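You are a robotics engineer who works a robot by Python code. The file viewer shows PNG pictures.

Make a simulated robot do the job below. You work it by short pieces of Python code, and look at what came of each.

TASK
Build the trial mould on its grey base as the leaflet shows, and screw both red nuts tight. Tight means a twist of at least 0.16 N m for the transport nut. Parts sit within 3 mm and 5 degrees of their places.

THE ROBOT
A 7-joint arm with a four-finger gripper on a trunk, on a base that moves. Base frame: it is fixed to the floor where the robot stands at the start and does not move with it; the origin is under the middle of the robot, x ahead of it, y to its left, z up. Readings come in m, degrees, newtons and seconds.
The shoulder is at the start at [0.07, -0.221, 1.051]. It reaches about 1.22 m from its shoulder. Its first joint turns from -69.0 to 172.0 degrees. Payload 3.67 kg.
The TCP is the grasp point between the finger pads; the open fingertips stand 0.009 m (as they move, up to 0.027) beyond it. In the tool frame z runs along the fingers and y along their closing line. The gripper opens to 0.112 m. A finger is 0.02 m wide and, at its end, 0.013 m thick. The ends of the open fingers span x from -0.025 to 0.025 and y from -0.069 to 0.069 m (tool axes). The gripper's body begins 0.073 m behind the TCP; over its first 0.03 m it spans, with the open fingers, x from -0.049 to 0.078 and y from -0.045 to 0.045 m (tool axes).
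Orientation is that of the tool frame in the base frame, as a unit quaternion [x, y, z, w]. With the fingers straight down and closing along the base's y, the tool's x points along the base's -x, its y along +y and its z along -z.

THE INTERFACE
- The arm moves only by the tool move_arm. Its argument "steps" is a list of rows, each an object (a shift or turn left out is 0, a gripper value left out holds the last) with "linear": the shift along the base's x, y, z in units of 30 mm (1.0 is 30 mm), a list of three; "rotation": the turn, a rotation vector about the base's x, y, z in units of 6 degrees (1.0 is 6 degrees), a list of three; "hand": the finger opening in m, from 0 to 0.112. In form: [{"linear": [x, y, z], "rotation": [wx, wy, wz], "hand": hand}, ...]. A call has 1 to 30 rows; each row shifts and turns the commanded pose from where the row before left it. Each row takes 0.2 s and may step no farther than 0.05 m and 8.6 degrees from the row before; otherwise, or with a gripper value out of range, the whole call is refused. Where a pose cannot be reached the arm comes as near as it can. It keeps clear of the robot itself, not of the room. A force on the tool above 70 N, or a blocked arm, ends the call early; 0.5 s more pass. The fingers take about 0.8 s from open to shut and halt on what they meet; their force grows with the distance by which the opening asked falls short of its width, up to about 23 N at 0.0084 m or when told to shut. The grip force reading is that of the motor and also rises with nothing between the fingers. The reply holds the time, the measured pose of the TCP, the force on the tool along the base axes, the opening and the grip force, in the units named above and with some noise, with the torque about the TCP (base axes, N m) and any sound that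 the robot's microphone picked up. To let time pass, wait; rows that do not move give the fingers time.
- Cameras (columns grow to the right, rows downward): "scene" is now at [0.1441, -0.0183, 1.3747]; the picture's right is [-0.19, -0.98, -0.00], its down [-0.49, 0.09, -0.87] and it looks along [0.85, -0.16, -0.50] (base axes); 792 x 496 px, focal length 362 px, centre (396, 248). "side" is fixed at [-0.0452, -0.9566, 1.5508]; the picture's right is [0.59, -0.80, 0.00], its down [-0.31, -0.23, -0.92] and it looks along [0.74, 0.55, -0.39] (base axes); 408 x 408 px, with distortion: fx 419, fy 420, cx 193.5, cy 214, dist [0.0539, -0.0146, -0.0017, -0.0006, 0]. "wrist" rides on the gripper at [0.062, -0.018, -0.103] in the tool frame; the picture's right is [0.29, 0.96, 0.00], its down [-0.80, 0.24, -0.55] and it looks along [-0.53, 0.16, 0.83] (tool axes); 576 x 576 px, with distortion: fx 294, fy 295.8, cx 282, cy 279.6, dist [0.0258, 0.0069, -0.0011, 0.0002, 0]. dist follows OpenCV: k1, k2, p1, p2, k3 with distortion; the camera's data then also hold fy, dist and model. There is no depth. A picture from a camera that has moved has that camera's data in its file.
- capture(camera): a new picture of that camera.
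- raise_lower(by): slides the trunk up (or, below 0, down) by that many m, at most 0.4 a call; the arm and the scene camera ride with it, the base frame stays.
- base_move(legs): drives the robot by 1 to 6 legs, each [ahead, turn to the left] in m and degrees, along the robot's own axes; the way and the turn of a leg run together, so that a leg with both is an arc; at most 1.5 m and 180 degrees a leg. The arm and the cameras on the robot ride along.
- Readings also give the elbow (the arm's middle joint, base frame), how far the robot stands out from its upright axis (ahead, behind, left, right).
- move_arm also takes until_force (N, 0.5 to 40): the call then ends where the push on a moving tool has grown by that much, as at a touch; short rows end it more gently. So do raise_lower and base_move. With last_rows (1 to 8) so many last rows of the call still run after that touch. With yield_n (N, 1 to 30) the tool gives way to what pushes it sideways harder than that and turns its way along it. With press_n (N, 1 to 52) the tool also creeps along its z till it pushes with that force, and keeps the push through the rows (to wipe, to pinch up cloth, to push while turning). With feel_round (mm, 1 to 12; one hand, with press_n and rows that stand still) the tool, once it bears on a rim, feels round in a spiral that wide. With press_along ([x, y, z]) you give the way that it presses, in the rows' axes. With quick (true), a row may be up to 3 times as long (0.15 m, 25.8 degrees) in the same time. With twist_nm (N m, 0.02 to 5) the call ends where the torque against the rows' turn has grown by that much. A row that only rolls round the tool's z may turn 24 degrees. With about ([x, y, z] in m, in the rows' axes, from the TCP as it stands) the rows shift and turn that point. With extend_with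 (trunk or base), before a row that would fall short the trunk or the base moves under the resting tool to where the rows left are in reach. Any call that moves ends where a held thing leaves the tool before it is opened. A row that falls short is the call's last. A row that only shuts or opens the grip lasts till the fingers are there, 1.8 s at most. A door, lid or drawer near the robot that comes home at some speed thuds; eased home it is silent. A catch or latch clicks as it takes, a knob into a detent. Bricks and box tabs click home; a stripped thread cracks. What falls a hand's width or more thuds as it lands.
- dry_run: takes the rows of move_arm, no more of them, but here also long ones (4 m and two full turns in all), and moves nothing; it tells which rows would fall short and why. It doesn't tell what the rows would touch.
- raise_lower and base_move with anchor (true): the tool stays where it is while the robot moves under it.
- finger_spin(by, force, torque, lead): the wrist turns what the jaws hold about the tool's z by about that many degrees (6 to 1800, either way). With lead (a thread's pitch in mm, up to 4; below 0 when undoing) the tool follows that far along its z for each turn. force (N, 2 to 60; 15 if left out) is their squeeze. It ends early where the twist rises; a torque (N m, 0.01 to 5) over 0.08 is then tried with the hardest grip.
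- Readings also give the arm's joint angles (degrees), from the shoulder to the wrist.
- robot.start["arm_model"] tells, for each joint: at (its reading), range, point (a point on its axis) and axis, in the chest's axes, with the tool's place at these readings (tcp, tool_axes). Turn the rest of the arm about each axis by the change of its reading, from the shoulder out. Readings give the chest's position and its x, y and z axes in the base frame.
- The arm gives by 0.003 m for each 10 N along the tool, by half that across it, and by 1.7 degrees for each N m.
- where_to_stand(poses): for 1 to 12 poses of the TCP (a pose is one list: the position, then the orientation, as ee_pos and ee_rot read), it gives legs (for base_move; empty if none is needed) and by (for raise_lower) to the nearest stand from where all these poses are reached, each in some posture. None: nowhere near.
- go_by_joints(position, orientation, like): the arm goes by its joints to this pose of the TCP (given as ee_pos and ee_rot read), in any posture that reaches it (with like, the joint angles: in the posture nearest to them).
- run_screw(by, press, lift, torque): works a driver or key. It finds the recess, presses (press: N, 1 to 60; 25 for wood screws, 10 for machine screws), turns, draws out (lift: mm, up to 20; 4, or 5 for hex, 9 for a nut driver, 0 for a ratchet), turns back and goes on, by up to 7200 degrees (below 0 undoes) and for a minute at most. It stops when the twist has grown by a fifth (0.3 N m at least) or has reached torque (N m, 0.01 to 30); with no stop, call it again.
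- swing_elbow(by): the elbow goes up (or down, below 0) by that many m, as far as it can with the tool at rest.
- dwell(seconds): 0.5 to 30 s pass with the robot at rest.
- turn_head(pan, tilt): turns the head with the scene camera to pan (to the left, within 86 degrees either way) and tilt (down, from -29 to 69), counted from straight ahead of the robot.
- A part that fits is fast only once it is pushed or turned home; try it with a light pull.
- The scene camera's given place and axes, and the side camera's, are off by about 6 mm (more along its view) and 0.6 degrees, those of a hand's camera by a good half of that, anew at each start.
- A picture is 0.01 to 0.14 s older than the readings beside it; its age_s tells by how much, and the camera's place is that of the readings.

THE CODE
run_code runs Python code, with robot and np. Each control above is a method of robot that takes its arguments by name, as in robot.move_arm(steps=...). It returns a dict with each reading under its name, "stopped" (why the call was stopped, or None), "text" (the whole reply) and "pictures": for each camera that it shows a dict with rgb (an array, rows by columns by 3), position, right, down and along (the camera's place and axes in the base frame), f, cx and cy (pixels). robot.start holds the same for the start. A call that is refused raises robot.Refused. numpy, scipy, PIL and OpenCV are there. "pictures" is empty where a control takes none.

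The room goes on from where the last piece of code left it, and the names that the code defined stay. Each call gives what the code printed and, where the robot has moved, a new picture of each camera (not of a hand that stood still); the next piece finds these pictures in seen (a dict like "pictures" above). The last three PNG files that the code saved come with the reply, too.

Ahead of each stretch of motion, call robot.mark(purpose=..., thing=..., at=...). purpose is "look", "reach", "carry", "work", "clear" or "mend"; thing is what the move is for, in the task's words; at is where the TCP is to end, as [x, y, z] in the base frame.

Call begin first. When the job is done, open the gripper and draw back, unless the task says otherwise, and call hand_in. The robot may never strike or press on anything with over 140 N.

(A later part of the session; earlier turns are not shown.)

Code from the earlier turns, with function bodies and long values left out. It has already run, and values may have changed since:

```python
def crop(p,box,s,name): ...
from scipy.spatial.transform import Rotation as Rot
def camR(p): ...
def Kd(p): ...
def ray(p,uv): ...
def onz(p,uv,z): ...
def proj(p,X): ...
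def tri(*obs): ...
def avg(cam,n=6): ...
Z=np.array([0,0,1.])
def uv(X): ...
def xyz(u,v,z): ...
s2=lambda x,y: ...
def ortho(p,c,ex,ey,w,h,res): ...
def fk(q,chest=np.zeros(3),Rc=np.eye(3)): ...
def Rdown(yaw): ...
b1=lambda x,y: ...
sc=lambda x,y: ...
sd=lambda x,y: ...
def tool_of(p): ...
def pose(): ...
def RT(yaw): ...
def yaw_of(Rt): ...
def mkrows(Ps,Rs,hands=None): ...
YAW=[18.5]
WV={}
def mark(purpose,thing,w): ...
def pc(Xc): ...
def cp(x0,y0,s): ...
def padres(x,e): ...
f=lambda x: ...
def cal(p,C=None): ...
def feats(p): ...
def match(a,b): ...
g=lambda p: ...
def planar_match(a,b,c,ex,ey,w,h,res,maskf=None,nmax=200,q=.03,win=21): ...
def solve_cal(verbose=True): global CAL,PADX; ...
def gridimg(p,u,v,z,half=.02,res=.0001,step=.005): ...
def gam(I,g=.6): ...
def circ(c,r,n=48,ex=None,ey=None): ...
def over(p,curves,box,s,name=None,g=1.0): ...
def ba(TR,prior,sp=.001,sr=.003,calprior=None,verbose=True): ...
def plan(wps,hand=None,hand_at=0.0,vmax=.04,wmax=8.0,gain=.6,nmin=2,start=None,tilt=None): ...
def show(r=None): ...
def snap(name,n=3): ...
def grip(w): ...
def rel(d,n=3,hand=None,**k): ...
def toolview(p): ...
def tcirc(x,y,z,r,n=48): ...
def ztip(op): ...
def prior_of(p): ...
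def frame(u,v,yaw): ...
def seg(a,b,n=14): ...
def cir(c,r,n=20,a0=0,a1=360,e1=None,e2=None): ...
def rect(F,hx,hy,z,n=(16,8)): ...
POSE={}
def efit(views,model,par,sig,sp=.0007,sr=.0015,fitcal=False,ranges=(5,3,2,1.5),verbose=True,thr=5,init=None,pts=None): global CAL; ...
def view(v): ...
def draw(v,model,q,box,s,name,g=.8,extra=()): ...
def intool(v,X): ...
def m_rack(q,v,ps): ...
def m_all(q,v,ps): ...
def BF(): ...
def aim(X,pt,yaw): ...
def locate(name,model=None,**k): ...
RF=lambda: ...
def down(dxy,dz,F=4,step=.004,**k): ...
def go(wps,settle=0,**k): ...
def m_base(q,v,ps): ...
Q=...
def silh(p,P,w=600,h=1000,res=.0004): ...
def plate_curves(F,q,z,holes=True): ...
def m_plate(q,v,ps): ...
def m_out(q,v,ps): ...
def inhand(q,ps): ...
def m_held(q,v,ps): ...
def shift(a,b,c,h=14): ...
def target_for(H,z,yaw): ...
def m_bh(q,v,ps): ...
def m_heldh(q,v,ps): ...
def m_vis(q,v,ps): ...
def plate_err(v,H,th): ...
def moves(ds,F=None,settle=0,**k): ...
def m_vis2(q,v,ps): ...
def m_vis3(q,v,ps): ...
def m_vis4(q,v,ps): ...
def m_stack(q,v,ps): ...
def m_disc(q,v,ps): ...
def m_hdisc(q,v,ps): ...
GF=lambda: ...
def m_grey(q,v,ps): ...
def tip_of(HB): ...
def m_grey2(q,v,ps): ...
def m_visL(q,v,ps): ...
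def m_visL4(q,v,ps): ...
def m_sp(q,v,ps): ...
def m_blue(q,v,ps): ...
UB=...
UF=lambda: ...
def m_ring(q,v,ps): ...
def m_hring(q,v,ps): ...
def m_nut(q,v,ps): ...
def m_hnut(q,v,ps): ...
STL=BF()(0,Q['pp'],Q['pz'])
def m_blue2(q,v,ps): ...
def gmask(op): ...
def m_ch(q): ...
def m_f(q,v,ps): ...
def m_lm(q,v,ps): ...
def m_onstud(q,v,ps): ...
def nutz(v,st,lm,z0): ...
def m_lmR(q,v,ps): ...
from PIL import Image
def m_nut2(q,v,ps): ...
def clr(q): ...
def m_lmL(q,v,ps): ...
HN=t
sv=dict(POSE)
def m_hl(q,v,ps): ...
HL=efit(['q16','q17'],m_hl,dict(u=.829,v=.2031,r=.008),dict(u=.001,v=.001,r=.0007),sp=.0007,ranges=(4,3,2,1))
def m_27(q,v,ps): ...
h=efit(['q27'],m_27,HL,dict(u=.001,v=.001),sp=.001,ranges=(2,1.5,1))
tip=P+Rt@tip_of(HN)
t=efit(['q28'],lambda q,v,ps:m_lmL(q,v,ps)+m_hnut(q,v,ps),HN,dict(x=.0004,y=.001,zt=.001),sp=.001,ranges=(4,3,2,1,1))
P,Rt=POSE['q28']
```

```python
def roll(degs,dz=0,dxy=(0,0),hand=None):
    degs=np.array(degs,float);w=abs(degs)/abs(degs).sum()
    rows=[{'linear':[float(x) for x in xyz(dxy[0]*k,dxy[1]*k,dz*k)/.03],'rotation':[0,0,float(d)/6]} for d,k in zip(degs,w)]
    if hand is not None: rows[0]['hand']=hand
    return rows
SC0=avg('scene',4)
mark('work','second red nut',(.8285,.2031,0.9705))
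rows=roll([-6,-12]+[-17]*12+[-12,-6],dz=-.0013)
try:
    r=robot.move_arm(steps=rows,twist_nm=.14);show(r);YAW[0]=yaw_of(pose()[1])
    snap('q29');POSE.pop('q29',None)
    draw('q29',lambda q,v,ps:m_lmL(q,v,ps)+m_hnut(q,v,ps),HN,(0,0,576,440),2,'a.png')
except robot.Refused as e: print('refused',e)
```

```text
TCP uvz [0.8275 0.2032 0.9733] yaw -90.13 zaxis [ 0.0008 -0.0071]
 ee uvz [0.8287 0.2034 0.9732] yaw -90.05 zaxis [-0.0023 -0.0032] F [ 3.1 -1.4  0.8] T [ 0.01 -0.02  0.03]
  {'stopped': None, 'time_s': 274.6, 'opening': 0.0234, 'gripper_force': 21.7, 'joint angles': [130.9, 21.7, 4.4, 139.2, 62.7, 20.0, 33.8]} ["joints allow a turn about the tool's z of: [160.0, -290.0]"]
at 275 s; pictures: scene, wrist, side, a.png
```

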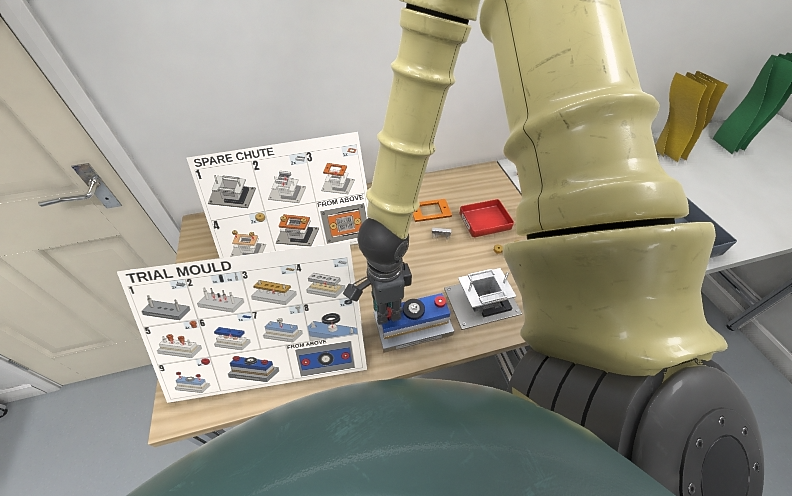

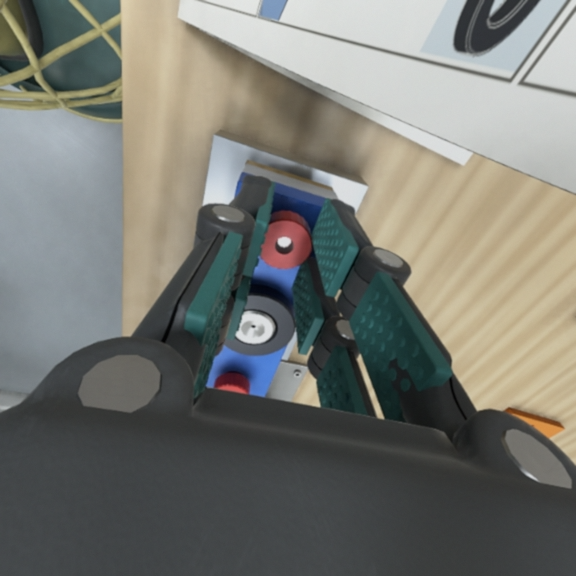

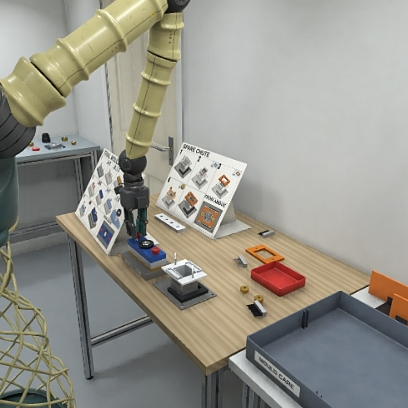

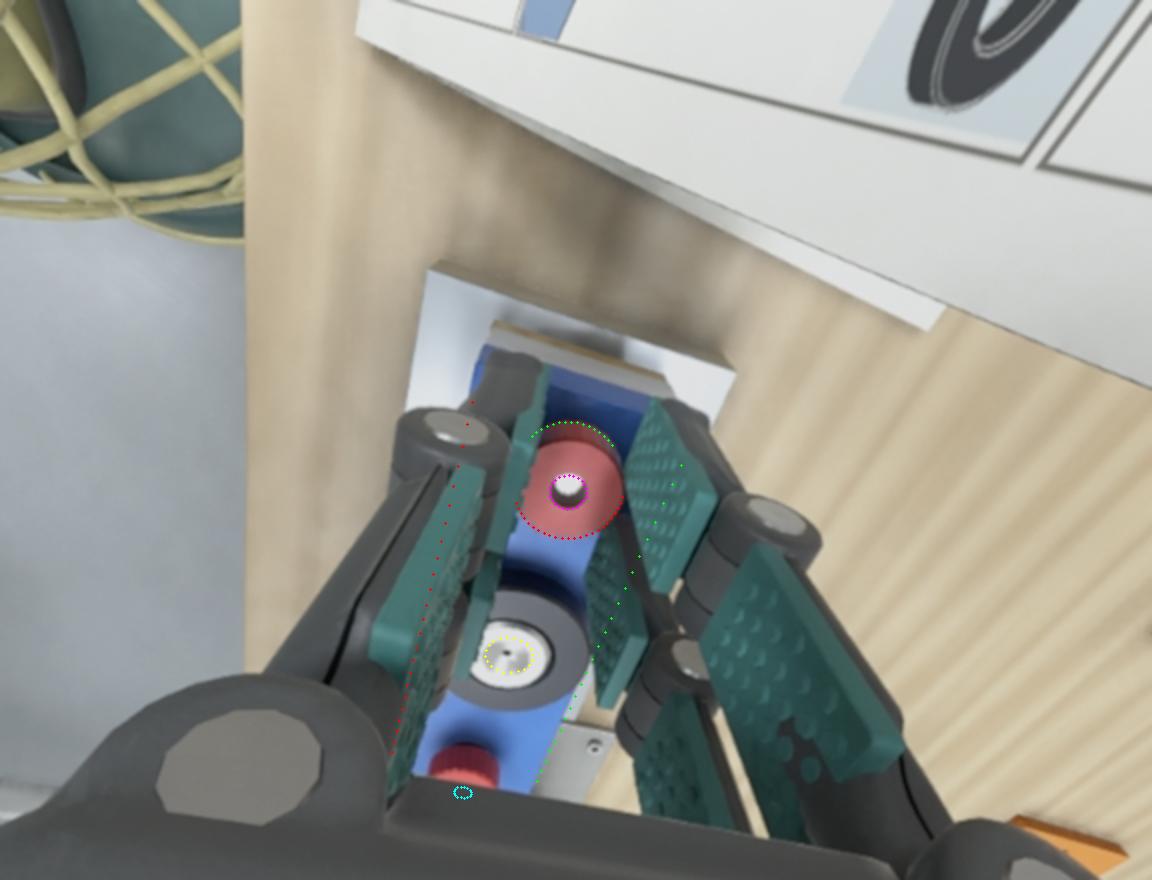

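```python
def m_dep(q,v,ps):
    P,Rt=ps;c=P+Rt@np.array([q['x'],q['y'],q['zt']]);k=dict(e1=Rt[:,0],e2=Rt[:,1])
    return [cir(c,q['ri'],16,90,230,**k),cir(c-Z*.0005,q['ro'],24,80,240,**k),cir(c-Z*q['hk'],q['ro'],16,-60,40,**k),cir(c-Z*q['d'],Q['sr'],14,105,220,**k)]
def depth(v,d0,zt=None):
    sv=POSE.pop(v,None)
    t=efit([v],m_dep,dict(HN,d=d0,zt=zt or HN['zt']),dict(x=.001,y=.001,zt=.002,d=.002),sp=.0001,ranges=(2,1.5,1,1),verbose=False)
    POSE.pop(v)
    if sv: POSE[v]=sv
    print(v,'nut in tool x %.4f y %.4f z %.4f  stud depth %.4f'%(t['x'],t['y'],t['zt'],t['d']));return t
depth('q26',.001,.024);depth('q23',.0065);depth('q28',.0065);depth('q29',.0055)
FW=[-8,-16]+[-19.2]*10+[-16,-8];BK=[10,20]+[22.5]*8+[20,10]
r=robot.move_arm(steps=[{'hand':.033}]+roll(BK));show(r)
snap('q30');t=depth('q30',.0055)
assert not r['stopped'] and abs(t['x'])<.002 and abs(t['y'])<.002
Rt=pose()[1];c=uv(Rt@[t['x']-.0003,t['y']+.0002,0])[:2]*.8;print('corr',c)
rows=[{'linear':[float(x) for x in xyz(c[0],c[1],0)/.03],'hand':.028},{'hand':.0185}]+roll(FW,dz=-.001)
r=robot.move_arm(steps=rows,twist_nm=.12);show(r)
snap('q31');t=depth('q31',.0045)
```

```text
q26 nut in tool x 0.0010 y -0.0006 z 0.0226  stud depth 0.0006
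q23 nut in tool x 0.0007 y -0.0003 z 0.0193  stud depth 0.0055
q28 nut in tool x 0.0009 y -0.0003 z 0.0202  stud depth 0.0058
q29 nut in tool x 0.0008 y -0.0003 z 0.0203  stud depth 0.0047
TCP uvz [0.8258 0.2038 0.9732] yaw 149.86 zaxis [-0.0031 -0.0007]
 ee uvz [0.8281 0.2016 0.9733] yaw 149.93 zaxis [-0.006   0.0006] F [-0.3 -0.4 -0.8] T [ 0.   -0.04 -0.01]
  {'stopped': None, 'time_s': 278.8, 'opening': 0.0334, 'gripper_force': 0.1, 'joint angles': [129.9, -5.5, -9.0, 139.3, -50.7, 13.6, -83.0]} ["joints allow a turn about the tool's z of: [360.0, -50.0]"]
q30 nut in tool x 0.0014 y -0.0009 z 0.0200  stud depth 0.0047
corr [0.001 0.   ]
TCP uvz [0.828  0.2034 0.9712] yaw -90.13 zaxis [ 0.0001 -0.0004]
 ee uvz [0.8289 0.2032 0.9719] yaw -90.05 zaxis [-0.0028 -0.0005] F [-0.9  0.2  0.7] T [-0.04  0.01  0.01]
  {'stopped': None, 'time_s': 282.6, 'opening': 0.0233, 'gripper_force': 10.7, 'joint angles': [130.7, 22.3, 4.5, 139.1, 62.4, 20.2, 33.6]} ["joints allow a turn about the tool's z of: [160.0, -290.0]"]
q31 nut in tool x 0.0009 y -0.0004 z 0.0194  stud depth 0.0039
at 283 s; pictures: scene, wrist, side
```

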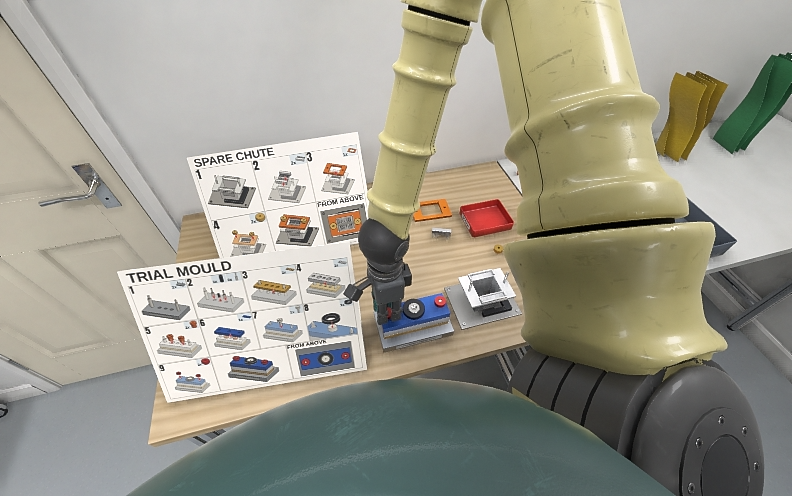

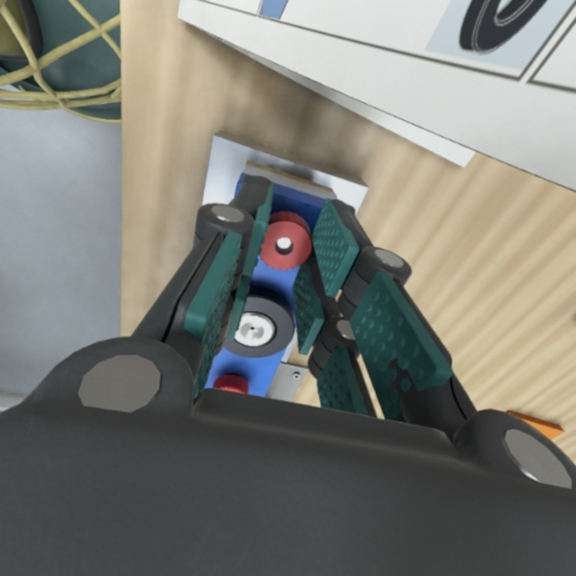

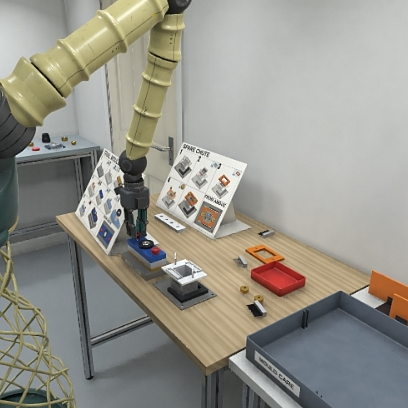

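```python
d=t['d'];zt=t['zt'];k=32
while True:
    r=robot.move_arm(steps=[{'hand':.033}]+roll(BK,dz=.0006));show(r)
    snap(f'q{k}');t=depth(f'q{k}',d,zt+.0006);k+=1;d=t['d'];zt=t['zt']
    assert not r['stopped'] and abs(t['x'])<.0025 and abs(t['y'])<.002 and abs(yaw_of(pose()[1])-150)<3
    if d<.0018: break
    Rt=pose()[1];c=uv(Rt@[t['x']-.0007,t['y']+.0003,0])[:2]*.8
    if np.linalg.norm(c)<.0006: c*=0
    rows=[{'hand':.0185}]+roll(FW,dz=-.001,dxy=c)
    r=robot.move_arm(steps=rows,twist_nm=.12);show(r)
    snap(f'q{k}');t=depth(f'q{k}',d-.001,zt);k+=1;d=t['d'];zt=t['zt']
    if r['stopped'] or k>39: break
YAW[0]=yaw_of(pose()[1])
draw(f'q{k-1}',lambda q,v,ps:m_lmL(q,v,ps)+m_dep(q,v,ps),t,(200,90,480,290),5,'a.png')
```

```text
TCP uvz [0.8273 0.2041 0.9711] yaw 150.35 zaxis [-0.0042  0.0007]
 ee uvz [0.8289 0.2015 0.9729] yaw 150.34 zaxis [-0.002   0.0002] F [-0.   0.1 -0.4] T [-0.04 -0.01 -0.02]
  {'stopped': None, 'time_s': 285.9, 'opening': 0.0329, 'gripper_force': 0.1, 'joint angles': [129.6, -5.3, -8.9, 139.0, -50.0, 13.4, -84.1]} ["joints allow a turn about the tool's z of: [360.0, -50.0]"]
q32 nut in tool x 0.0005 y 0.0005 z 0.0201  stud depth 0.0039
TCP uvz [0.8271 0.2029 0.9702] yaw -89.95 zaxis [-0.0025 -0.0025]
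 ee uvz [0.8287 0.2022 0.9713] yaw -90.05 zaxis [-0.0028 -0.0005] F [-3.2  2.8  0.8] T [0.04 0.15 0.02]
  {'stopped': None, 'time_s': 289.6, 'opening': 0.0231, 'gripper_force': 11.0, 'joint angles': [130.6, 22.3, 4.6, 139.0, 63.0, 20.2, 33.1]} ["joints allow a turn about the tool's z of: [160.0, -290.0]"]
q33 nut in tool x 0.0010 y -0.0004 z 0.0192  stud depth 0.0030
TCP uvz [0.8278 0.2053 0.9716] yaw 150.52 zaxis [-0.0037  0.0054]
 ee uvz [0.829  0.202  0.9715] yaw 150.45 zaxis [0.0004 0.004 ] F [ 0.4  0.3 -0.8] T [0.03 0.02 0.  ]
  {'stopped': None, 'time_s': 293.8, 'opening': 0.0328, 'gripper_force': 0.0, 'joint angles': [129.7, -5.0, -8.7, 139.0, -49.3, 13.3, -84.9]} ["joints allow a turn about the tool's z of: [360.0, -50.0]"]
q34 nut in tool x 0.0002 y 0.0006 z 0.0202  stud depth 0.0030
TCP uvz [0.8281 0.2034 0.9714] yaw -90.26 zaxis [ 0.0024 -0.0021]
 ee uvz [0.8283 0.2022 0.9704] yaw -90.37 zaxis [0. 0.] F [0.9 4.8 0.2] T [ 0.1   0.11 -0.02]
  {'stopped': None, 'time_s': 297.4, 'opening': 0.023, 'gripper_force': 11.3, 'joint angles': [130.4, 23.4, 5.2, 139.1, 63.0, 21.4, 33.0]} ["joints allow a turn about the tool's z of: [160.0, -290.0]"]
q35 nut in tool x 0.0010 y -0.0004 z 0.0195  stud depth 0.0021
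TCP uvz [0.8266 0.2048 0.9707] yaw 150.11 zaxis [-0.0067 -0.0037]
 ee uvz [0.828  0.2016 0.9705] yaw 150.24 zaxis [-0.0042 -0.0016] F [ 0.3 -0.1 -0.4] T [ 0.01  0.   -0.02]
  {'stopped': None, 'time_s': 301.5, 'opening': 0.0327, 'gripper_force': 0.0, 'joint angles': [129.5, -5.4, -8.8, 139.0, -49.8, 13.3, -83.9]} ["joints allow a turn about the tool's z of: [360.0, -50.0]"]
q36 nut in tool x 0.0012 y -0.0007 z 0.0201  stud depth 0.0022
TCP uvz [0.8272 0.2024 0.9711] yaw -90.01 zaxis [0.0002 0.0006]
 ee uvz [0.8283 0.2021 0.9704] yaw -90.14 zaxis [-0.0005  0.0028] F [ 0.8  1.7 -0.3] T [ 0.02 -0.03 -0.01]
  {'stopped': None, 'time_s': 305.1, 'opening': 0.0233, 'gripper_force': 10.5, 'joint angles': [130.5, 23.3, 5.1, 139.1, 62.6, 21.2, 32.9]} ["joints allow a turn about the tool's z of: [160.0, -290.0]"]
q37 nut in tool x 0.0010 y -0.0004 z 0.0202  stud depth 0.0013
TCP uvz [0.828  0.2036 0.9703] yaw 150.20 zaxis [0.001  0.0007]
 ee uvz [0.8286 0.2017 0.9704] yaw 150.09 zaxis [0.0044 0.0036] F [-0.1  0.3  0.6] T [0.   0.   0.04]
  {'stopped': None, 'time_s': 308.4, 'opening': 0.0329, 'gripper_force': 0.1, 'joint angles': [129.6, -5.1, -8.7, 139.2, -47.3, 13.6, -86.5]} ["joints allow a turn about the tool's z of: [360.0, -50.0]"]
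q38 nut in tool x 0.0012 y -0.0001 z 0.0207  stud depth 0.0014
at 308 s; pictures: scene, wrist, side, a.png
```

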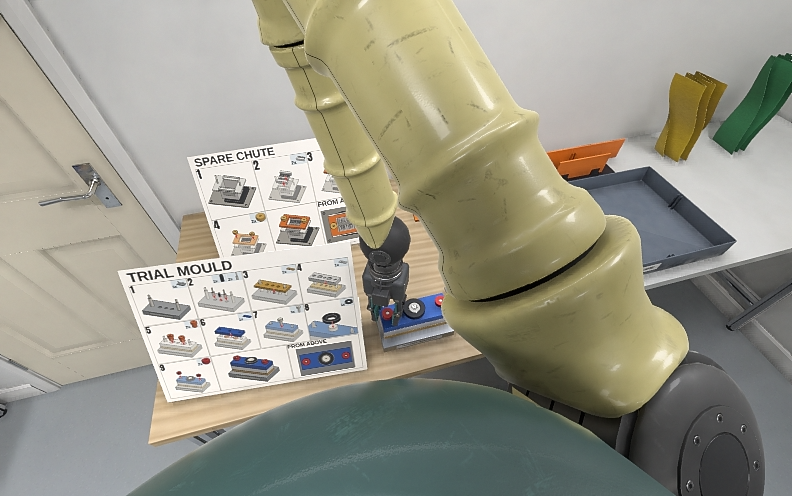

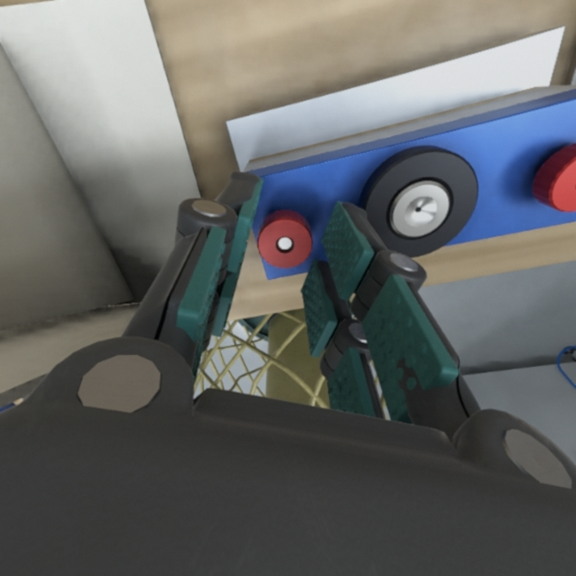

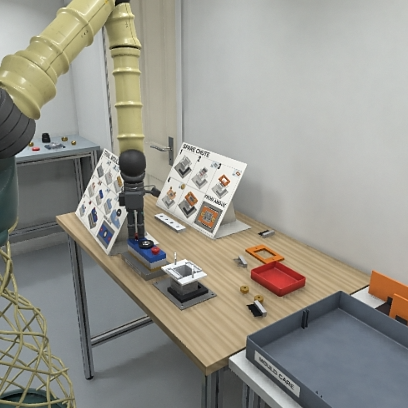

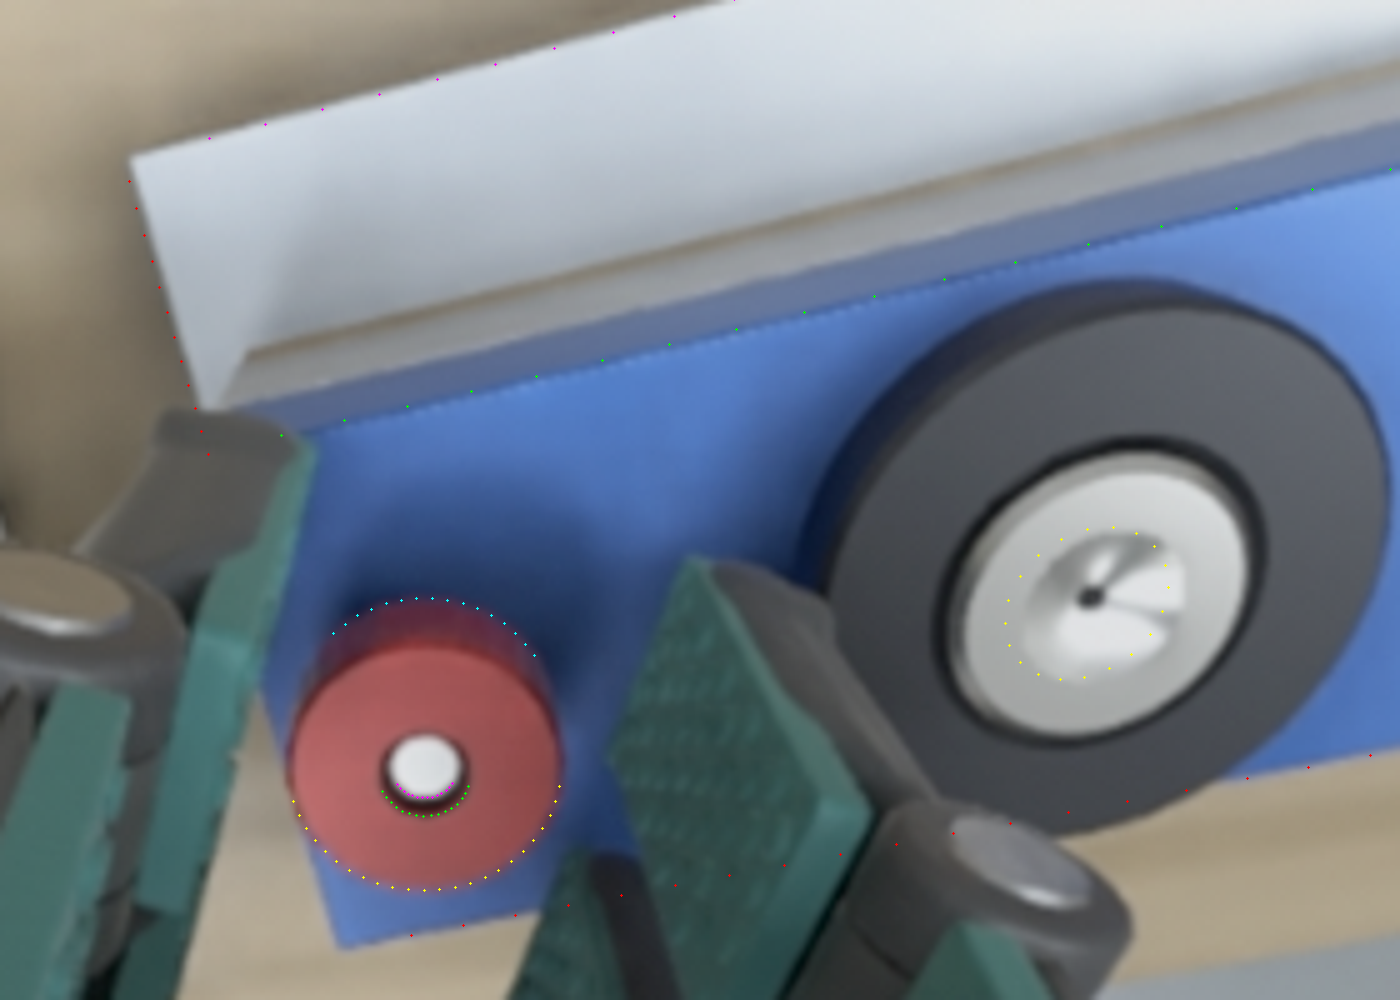

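```python
rows=[{'hand':.0185}]+roll([-8,-16]+[-18]*5+[-16,-12,-8]+[-6]*15,dz=-.0007)
r=robot.move_arm(steps=rows,twist_nm=.11);show(r)
snap('q39');t=depth('q39',.0006,.021);YAW[0]=yaw_of(pose()[1])
print(r['text'])
```

```text
TCP uvz [0.8269 0.2031 0.969 ] yaw -74.81 zaxis [-0.0032  0.001 ]
 ee uvz [0.8276 0.2029 0.9703] yaw -74.90 zaxis [-0.0035  0.0019] F [-1.3  1.9 -0.3] T [ 0.05  0.05 -0.08]
  {'stopped': 'stopped in row 25: the torque grew by the amount asked; the commanded pose is now the measured one', 'time_s': 314.1, 'opening': 0.0228, 'gripper_force': 10.7, 'joint angles': [130.4, 19.6, 3.1, 138.8, 58.5, 17.5, 23.2]} ["joints allow a turn about the tool's z of: [180.0, -280.0]"]
q39 nut in tool x 0.0011 y -0.0004 z 0.0201  stud depth 0.0006
time_s: 314.1
ee_pos: [0.8492, -0.0702, 0.9703]
ee_rot: [0.728, 0.686, 0.0, -0.002]
ft_force: [-0.6, 2.2, -0.3]
wrist_torque: [0.06, 0.03, -0.08]
opening: 0.0228
gripper_force: 10.7
joint angles: [130.4, 19.6, 3.1, 138.8, 58.5, 17.5, 23.2]
elbow: [0.8687, -0.2012, 1.6538]
joints allow a turn about the tool's z of: [180.0, -280.0]
trunk travel left (down, up): [-0.812, 0.028]
robot x, y, heading: [0.3941, 0.1943, 0.1]
stands out: [0.554, 0.28, 0.3, 0.473]
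chest position: [0.3981, 0.1904, 1.3634]
chest axes: [[1.0, 0.0036, -0.0002], [-0.0036, 1.0, -0.0001], [0.0002, 0.0001, 1.0]]
head pan, tilt: [-35.0, 50.0]
stopped in row 25: the torque grew by the amount asked; the commanded pose is now the measured one
at 314 s; pictures: scene, wrist, side
```

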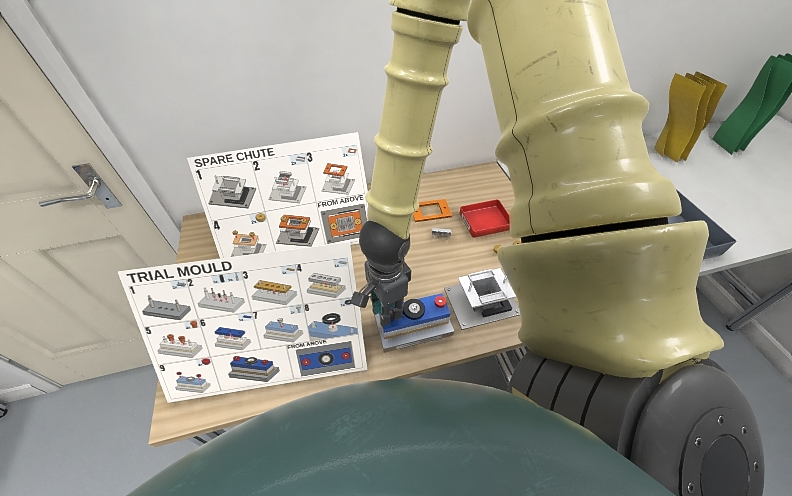

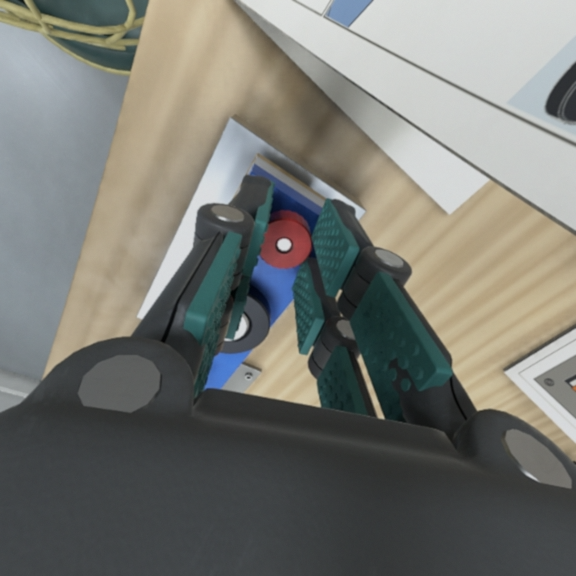

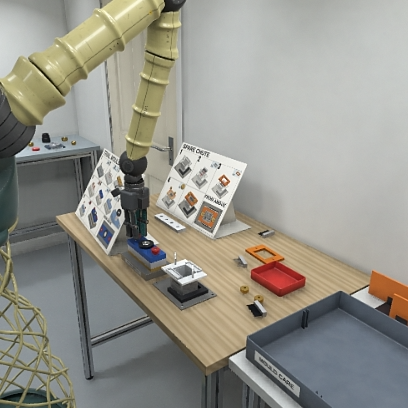

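```python
r=robot.move_arm(steps=[{'hand':.013}]+roll([-2]*10),twist_nm=.17);show(r)
print(r['text'])
snap('q40');t=depth('q40',.0006,.0205);YAW[0]=yaw_of(pose()[1])
T=[];
for i in range(6):
    c=robot.capture(camera='wrist');T.append(c.get('wrist_torque'))
print(T)
```

```text
TCP uvz [0.8285 0.2027 0.97  ] yaw -77.37 zaxis [-0.0033  0.0045]
 ee uvz [0.8276 0.2028 0.9703] yaw -77.50 zaxis [-0.006   0.0057] F [-1.5  1.2  0.9] T [ 0.03 -0.01 -0.07]
  {'stopped': 'stopped in row 4: the torque grew by the amount asked; the commanded pose is now the measured one', 'time_s': 315.3, 'opening': 0.0228, 'gripper_force': 21.3, 'joint angles': [130.4, 20.3, 3.4, 138.8, 59.3, 17.9, 24.6]} ["joints allow a turn about the tool's z of: [180.0, -280.0]"]
time_s: 315.3
ee_pos: [0.8492, -0.0703, 0.9703]
ee_rot: [0.743, 0.669, 0.001, -0.004]
ft_force: [-1.0, 1.6, 0.9]
wrist_torque: [0.02, -0.02, -0.07]
opening: 0.0228
gripper_force: 21.3
joint angles: [130.4, 20.3, 3.4, 138.8, 59.3, 17.9, 24.6]
elbow: [0.863, -0.2075, 1.6518]
joints allow a turn about the tool's z of: [180.0, -280.0]
trunk travel left (down, up): [-0.812, 0.028]
robot x, y, heading: [0.3941, 0.1943, 0.1]
stands out: [0.553, 0.28, 0.3, 0.48]
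chest position: [0.398, 0.1901, 1.3633]
chest axes: [[1.0, 0.0037, -0.0001], [-0.0037, 1.0, 0.0001], [0.0001, -0.0001, 1.0]]
head pan, tilt: [-35.0, 50.0]
stopped in row 4: the torque grew by the amount asked; the commanded pose is now the measured one
q40 nut in tool x 0.0011 y -0.0004 z 0.0200  stud depth 0.0006
[None, None, None, None, None, None]
at 315 s; pictures: scene, wrist, side
```

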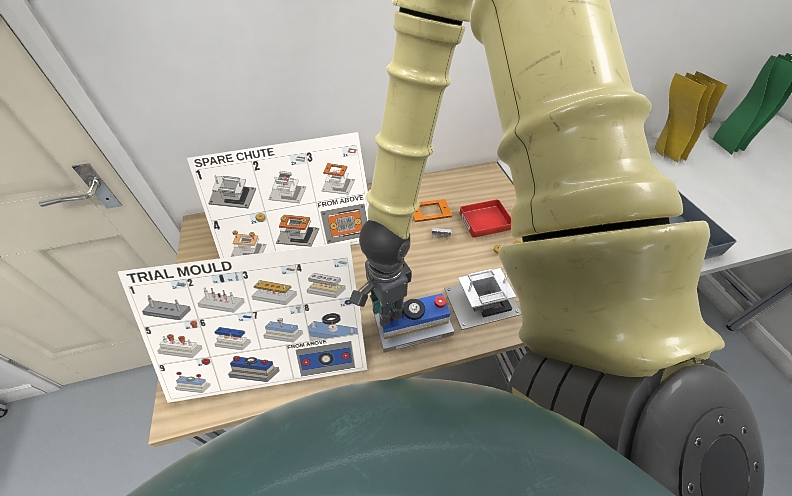

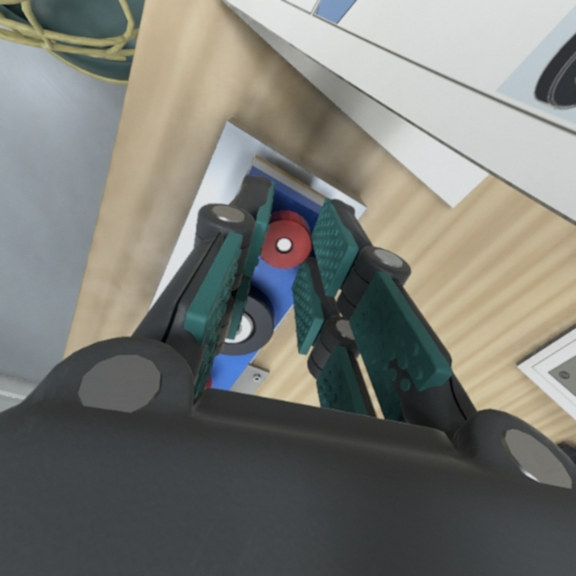

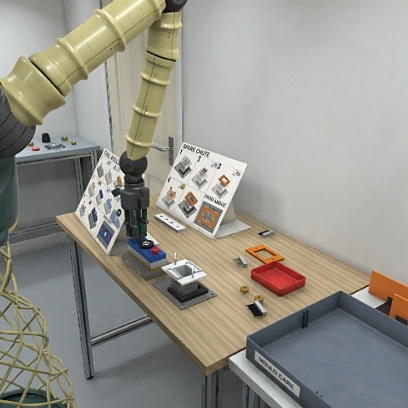

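```python
r=robot.move_arm(steps=roll([-.7]*3),twist_nm=.23);show(r)
print(r['text'])
```

```text
TCP uvz [0.8268 0.2028 0.9705] yaw -78.68 zaxis [-0.0034  0.0052]
 ee uvz [0.8276 0.2028 0.9703] yaw -78.63 zaxis [-0.0066  0.0085] F [-0.6  1.6  1.1] T [ 0.03 -0.01  0.21]
  {'stopped': None, 'time_s': 316.1, 'opening': 0.0228, 'gripper_force': 21.9, 'joint angles': [130.4, 20.6, 3.5, 138.8, 59.7, 18.1, 25.3]} ["joints allow a turn about the tool's z of: [170.0, -290.0]"]
time_s: 316.1
ee_pos: [0.8492, -0.0703, 0.9703]
ee_rot: [0.75, 0.662, 0.002, -0.005]
ft_force: [-0.1, 1.7, 1.1]
wrist_torque: [0.02, -0.02, 0.21]
opening: 0.0228
gripper_force: 21.9
joint angles: [130.4, 20.6, 3.5, 138.8, 59.7, 18.1, 25.3]
elbow: [0.8659, -0.2118, 1.6528]
joints allow a turn about the tool's z of: [170.0, -290.0]
trunk travel left (down, up): [-0.812, 0.028]
robot x, y, heading: [0.3941, 0.1943, 0.1]
stands out: [0.552, 0.28, 0.3, 0.483]
chest position: [0.398, 0.19, 1.3633]
chest axes: [[1.0, 0.0038, -0.0001], [-0.0038, 1.0, 0.0003], [0.0001, -0.0003, 1.0]]
head pan, tilt: [-35.0, 50.0]
at 316 s; pictures: scene, wrist, side
```

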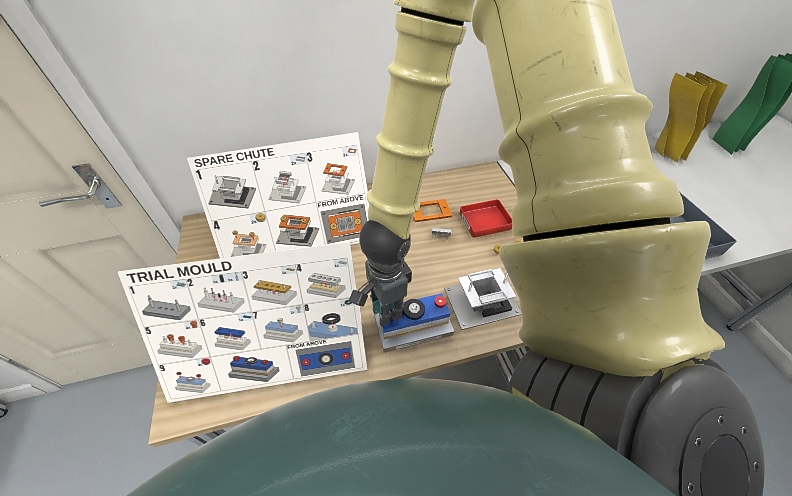

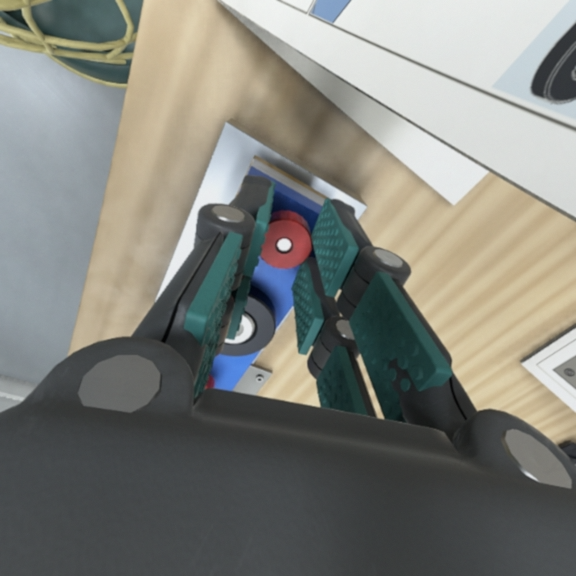

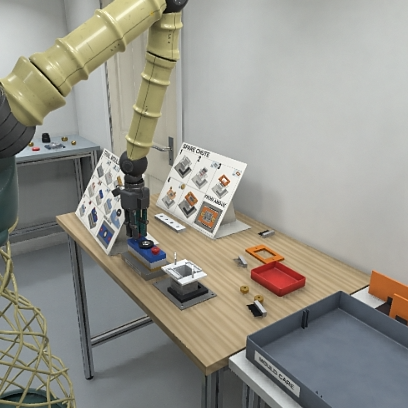

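```python
T=[]
for i in range(3):
    r=robot.dwell(seconds=.5);T.append(r['wrist_torque']);print(r['wrist_torque'],r['ft_force'],r['time_s'],round(yaw_of(Rot.from_quat(r['ee_rot']).as_matrix()),2))
print(np.mean(T,0))
```

```text
[0.0, 0.02, 0.15] [-0.3, 2.3, -0.4] 316.6 -78.88
[-0.01, -0.07, 0.13] [-1.8, 2.0, 0.5] 317.1 -78.88
[0.02, -0.01, 0.02] [-0.9, 1.1, 0.6] 317.6 -79.04
[ 0.0033 -0.02    0.1   ]
at 318 s; pictures: scene, wrist, side
```

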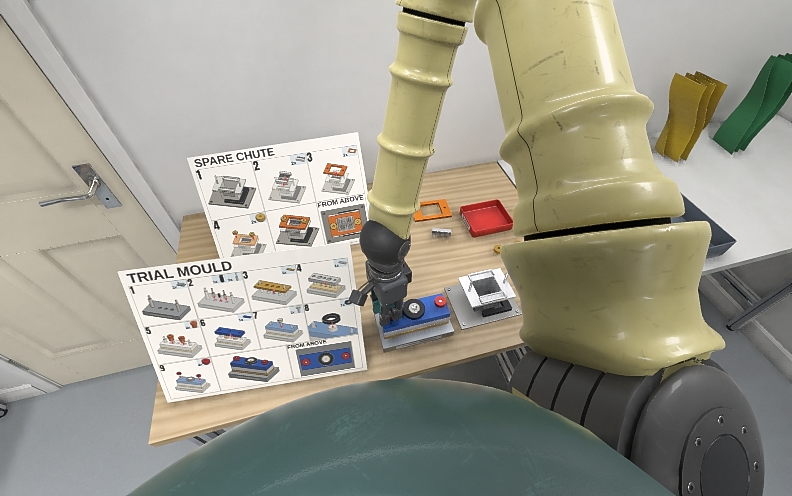

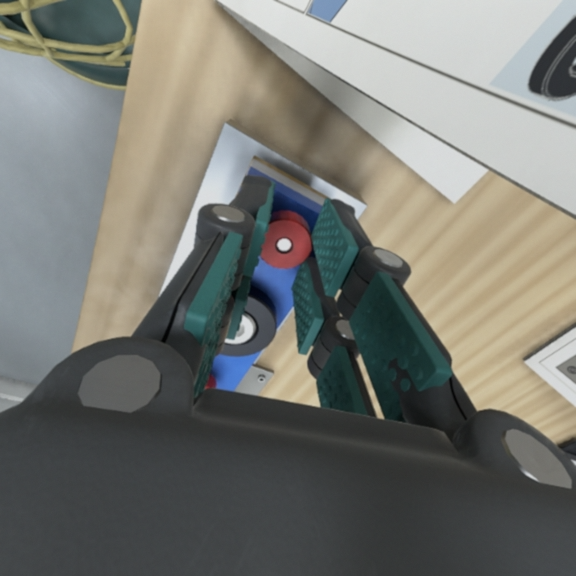

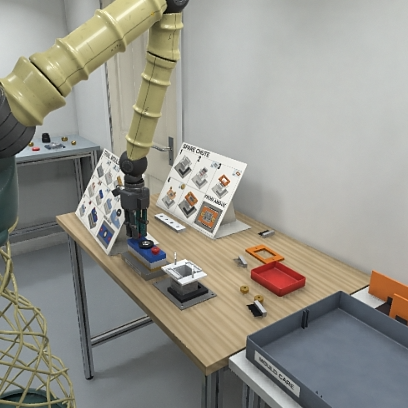

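```python
snap('q41')
r=robot.move_arm(steps=roll([-1.]*13),twist_nm=.25);show(r)
print(r['text'])
snap('q42');t=depth('q42',.0006,.0205);YAW[0]=yaw_of(pose()[1])
ims=[np.array(Image.fromarray(np.clip(WV[v]['rgb'],0,255).astype(np.uint8)).crop((245,200,325,280)).resize((480,480),Image.BICUBIC)) for v in('q39','q40','q41','q42')]
Image.fromarray(np.vstack([np.hstack(ims[:2]),np.hstack(ims[2:])])).save('a.png')
```

```text
TCP uvz [0.8274 0.203  0.9683] yaw -91.55 zaxis [-0.0022  0.0072]
 ee uvz [0.8276 0.2027 0.9702] yaw -91.70 zaxis [-0.0012  0.0084] F [-1.3  1.5 -0.2] T [0.03 0.06 0.3 ]
  {'stopped': None, 'time_s': 322.9, 'opening': 0.0228, 'gripper_force': 21.7, 'joint angles': [130.1, 24.5, 5.4, 138.9, 63.0, 21.7, 33.5]} ["joints allow a turn about the tool's z of: [160.0, -300.0]"]
time_s: 322.9
ee_pos: [0.8491, -0.0704, 0.9702]
ee_rot: [0.82, 0.572, 0.003, -0.003]
ft_force: [-0.8, 1.8, -0.2]
wrist_torque: [0.05, 0.05, 0.3]
opening: 0.0228
gripper_force: 21.7
joint angles: [130.1, 24.5, 5.4, 138.9, 63.0, 21.7, 33.5]
elbow: [0.8531, -0.2411, 1.6408]
joints allow a turn about the tool's z of: [160.0, -300.0]
trunk travel left (down, up): [-0.812, 0.028]
robot x, y, heading: [0.3941, 0.1943, 0.1]
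stands out: [0.545, 0.28, 0.3, 0.518]
chest position: [0.398, 0.19, 1.3633]
chest axes: [[1.0, 0.0038, -0.0001], [-0.0038, 1.0, 0.0002], [0.0001, -0.0002, 1.0]]
head pan, tilt: [-35.0, 50.0]
q42 nut in tool x 0.0012 y -0.0005 z 0.0197  stud depth 0.0006
at 323 s; pictures: scene, wrist, side, a.png
```

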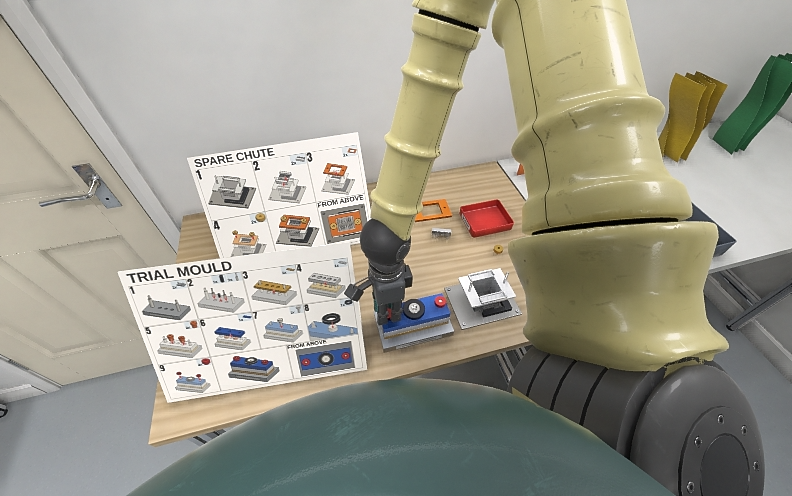

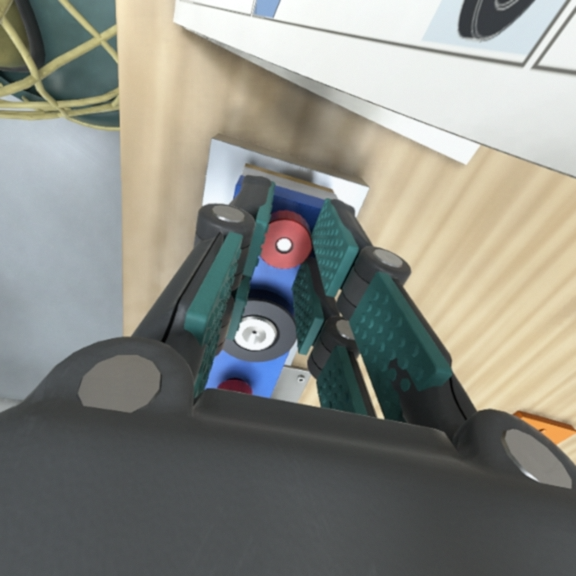

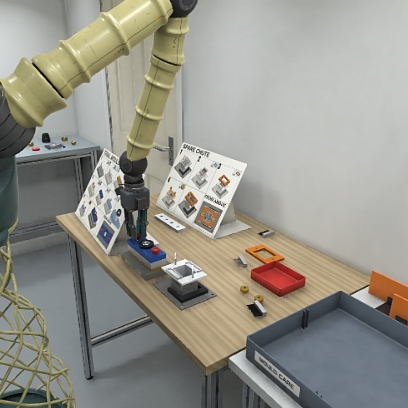

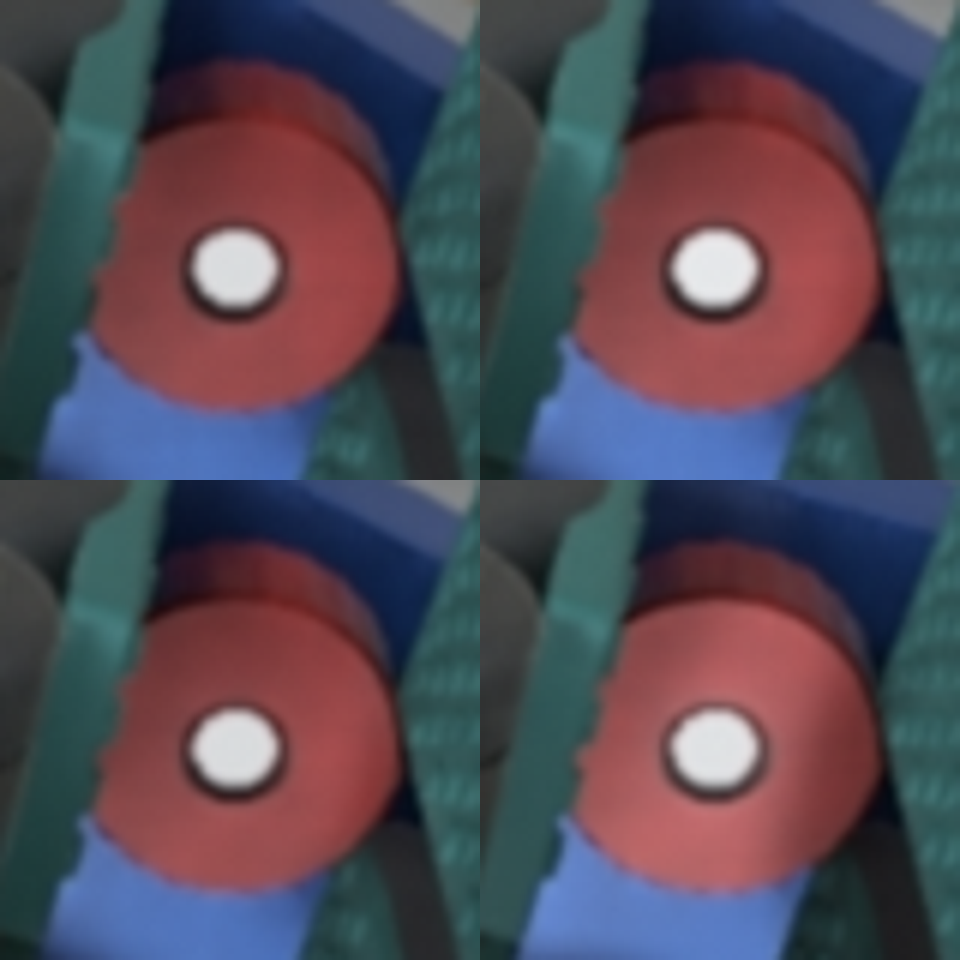

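```python
for v in('q25','q26'): print(WV[v]['read']['text'].split('\n')[-3:])
for v,z in(('q25',.023),('q26',.0226),('q39',.02),('q40',.02),('q41',.02),('q42',.02)):
    t=depth(v,.0007,z);print('   %.5f'%t['d'])
print(WV['q26']['read']['text'])
```

```text
['head pan, tilt: [-35.0, 50.0]', 'fingers rolled: 720.0', 'strokes: 6']
['fingers rolled: 365.0', 'strokes: 5', 'stopped: the twist at the wrist rose to the torque asked for']
q25 nut in tool x 0.0013 y -0.0004 z 0.0207  stud depth 0.0018
   0.00184
q26 nut in tool x 0.0011 y -0.0006 z 0.0226  stud depth 0.0006
   0.00063
q39 nut in tool x 0.0011 y -0.0004 z 0.0200  stud depth 0.0006
   0.00059
q40 nut in tool x 0.0011 y -0.0004 z 0.0200  stud depth 0.0006
   0.00059
q41 nut in tool x 0.0012 y -0.0004 z 0.0199  stud depth 0.0006
   0.00059
q42 nut in tool x 0.0012 y -0.0005 z 0.0197  stud depth 0.0006
   0.00059
time_s: 256.8
ee_pos: [0.8088, -0.1882, 0.9713]
ee_rot: [0.773, 0.634, 0.0, 0.004]
ft_force: [0.0, 0.7, 0.7]
mean force: [-0.29, 0.96, 0.7]
wrist_torque: [0.01, -0.04, 0.02]
opening: 0.0355
gripper_force: 0.0
joint angles: [135.8, 27.1, -13.4, 140.3, 41.4, 14.0, 32.1]
elbow: [0.8146, -0.2777, 1.6679]
trunk travel left (down, up): [-0.81, 0.03]
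robot x, y, heading: [0.3941, 0.1943, 0.1]
stands out: [0.51, 0.28, 0.3, 0.553]
chest position: [0.397, 0.1887, 1.3618]
chest axes: [[1.0, 0.0037, -0.0002], [-0.0037, 1.0, 0.0005], [0.0002, -0.0005, 1.0]]
head pan, tilt: [-35.0, 50.0]
fingers rolled: 365.0
strokes: 5
stopped: the twist at the wrist rose to the torque asked for
at 323 s; pictures: none, as the robot has not moved
```

```python
P,Rt=prior_of(WV['q42']);p0=uv(P);y0=yaw_of(Rt);YAW[0]=y0
wp=[(p0[0],p0[1],1.005,y0),(0.84,0.16,1.07,-82),(0.90,0.07,1.14,-65)]
rows,Qp=plan(wp,start=(P,Rt),gain=0)
for q in Qp: print(np.round(q,3),np.round(clr(q),3))
rows=[{'hand':.036}]+rows;rows[4]['hand']=.08
print(robot.dry_run(steps=rows)['text'])
assert min(min(clr(q)) for q in Qp)>.012
mark('clear','second red nut',wp[-1])
r=robot.move_arm(steps=rows);show(r);YAW[0]=-65
snap('q43')
p=avg('scene',4);Image.fromarray(np.clip(p['rgb'],0,255).astype(np.uint8)).crop((110,230,540,420)).resize((1720,760),Image.BICUBIC).save('b.png')
Image.fromarray(np.clip(WV['q43']['rgb'],0,255).astype(np.uint8)).resize((1152,1152),Image.BICUBIC).save('a.png')
```

```text
[  0.827   0.203   0.969 -91.628] [0.017 0.024 0.034]
[  0.827   0.203   0.984 -91.628] [0.017 0.031 0.033]
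[  0.828   0.202   1.014 -91.332] [0.019 0.045 0.033]
[  0.833   0.181   1.047 -86.717] [0.039 0.061 0.049]
[  0.842   0.155   1.075 -81.057] [0.063 0.077 0.069]
[  0.856   0.129   1.1   -75.833] [0.092 0.097 0.09 ]
[  0.874   0.102   1.122 -70.746] [0.123 0.121 0.114]
[  0.891   0.081   1.135 -66.903] [0.147 0.141 0.135]
[  0.9    0.07   1.14 -65.  ] [0.159 0.151 0.146]
every row is in reach
TCP uvz [0.9002 0.07   1.1396] yaw -65.54 zaxis [-0.0067  0.0049]
 ee uvz [0.9016 0.0694 1.1415] yaw -65.66 zaxis [-0.0065  0.005 ] F [ 0.3 -0.7 -1.1] T [ 0.01 -0.04 -0.03]
  {'stopped': None, 'time_s': 325.6, 'opening': 0.0794, 'gripper_force': 0.1, 'joint angles': [164.1, 38.8, -11.4, 135.0, 116.2, 36.5, -62.0]} ["joints allow a turn about the tool's z of: [270.0, -120.0]"]
at 326 s; pictures: scene, wrist, side, b.png, a.png
```

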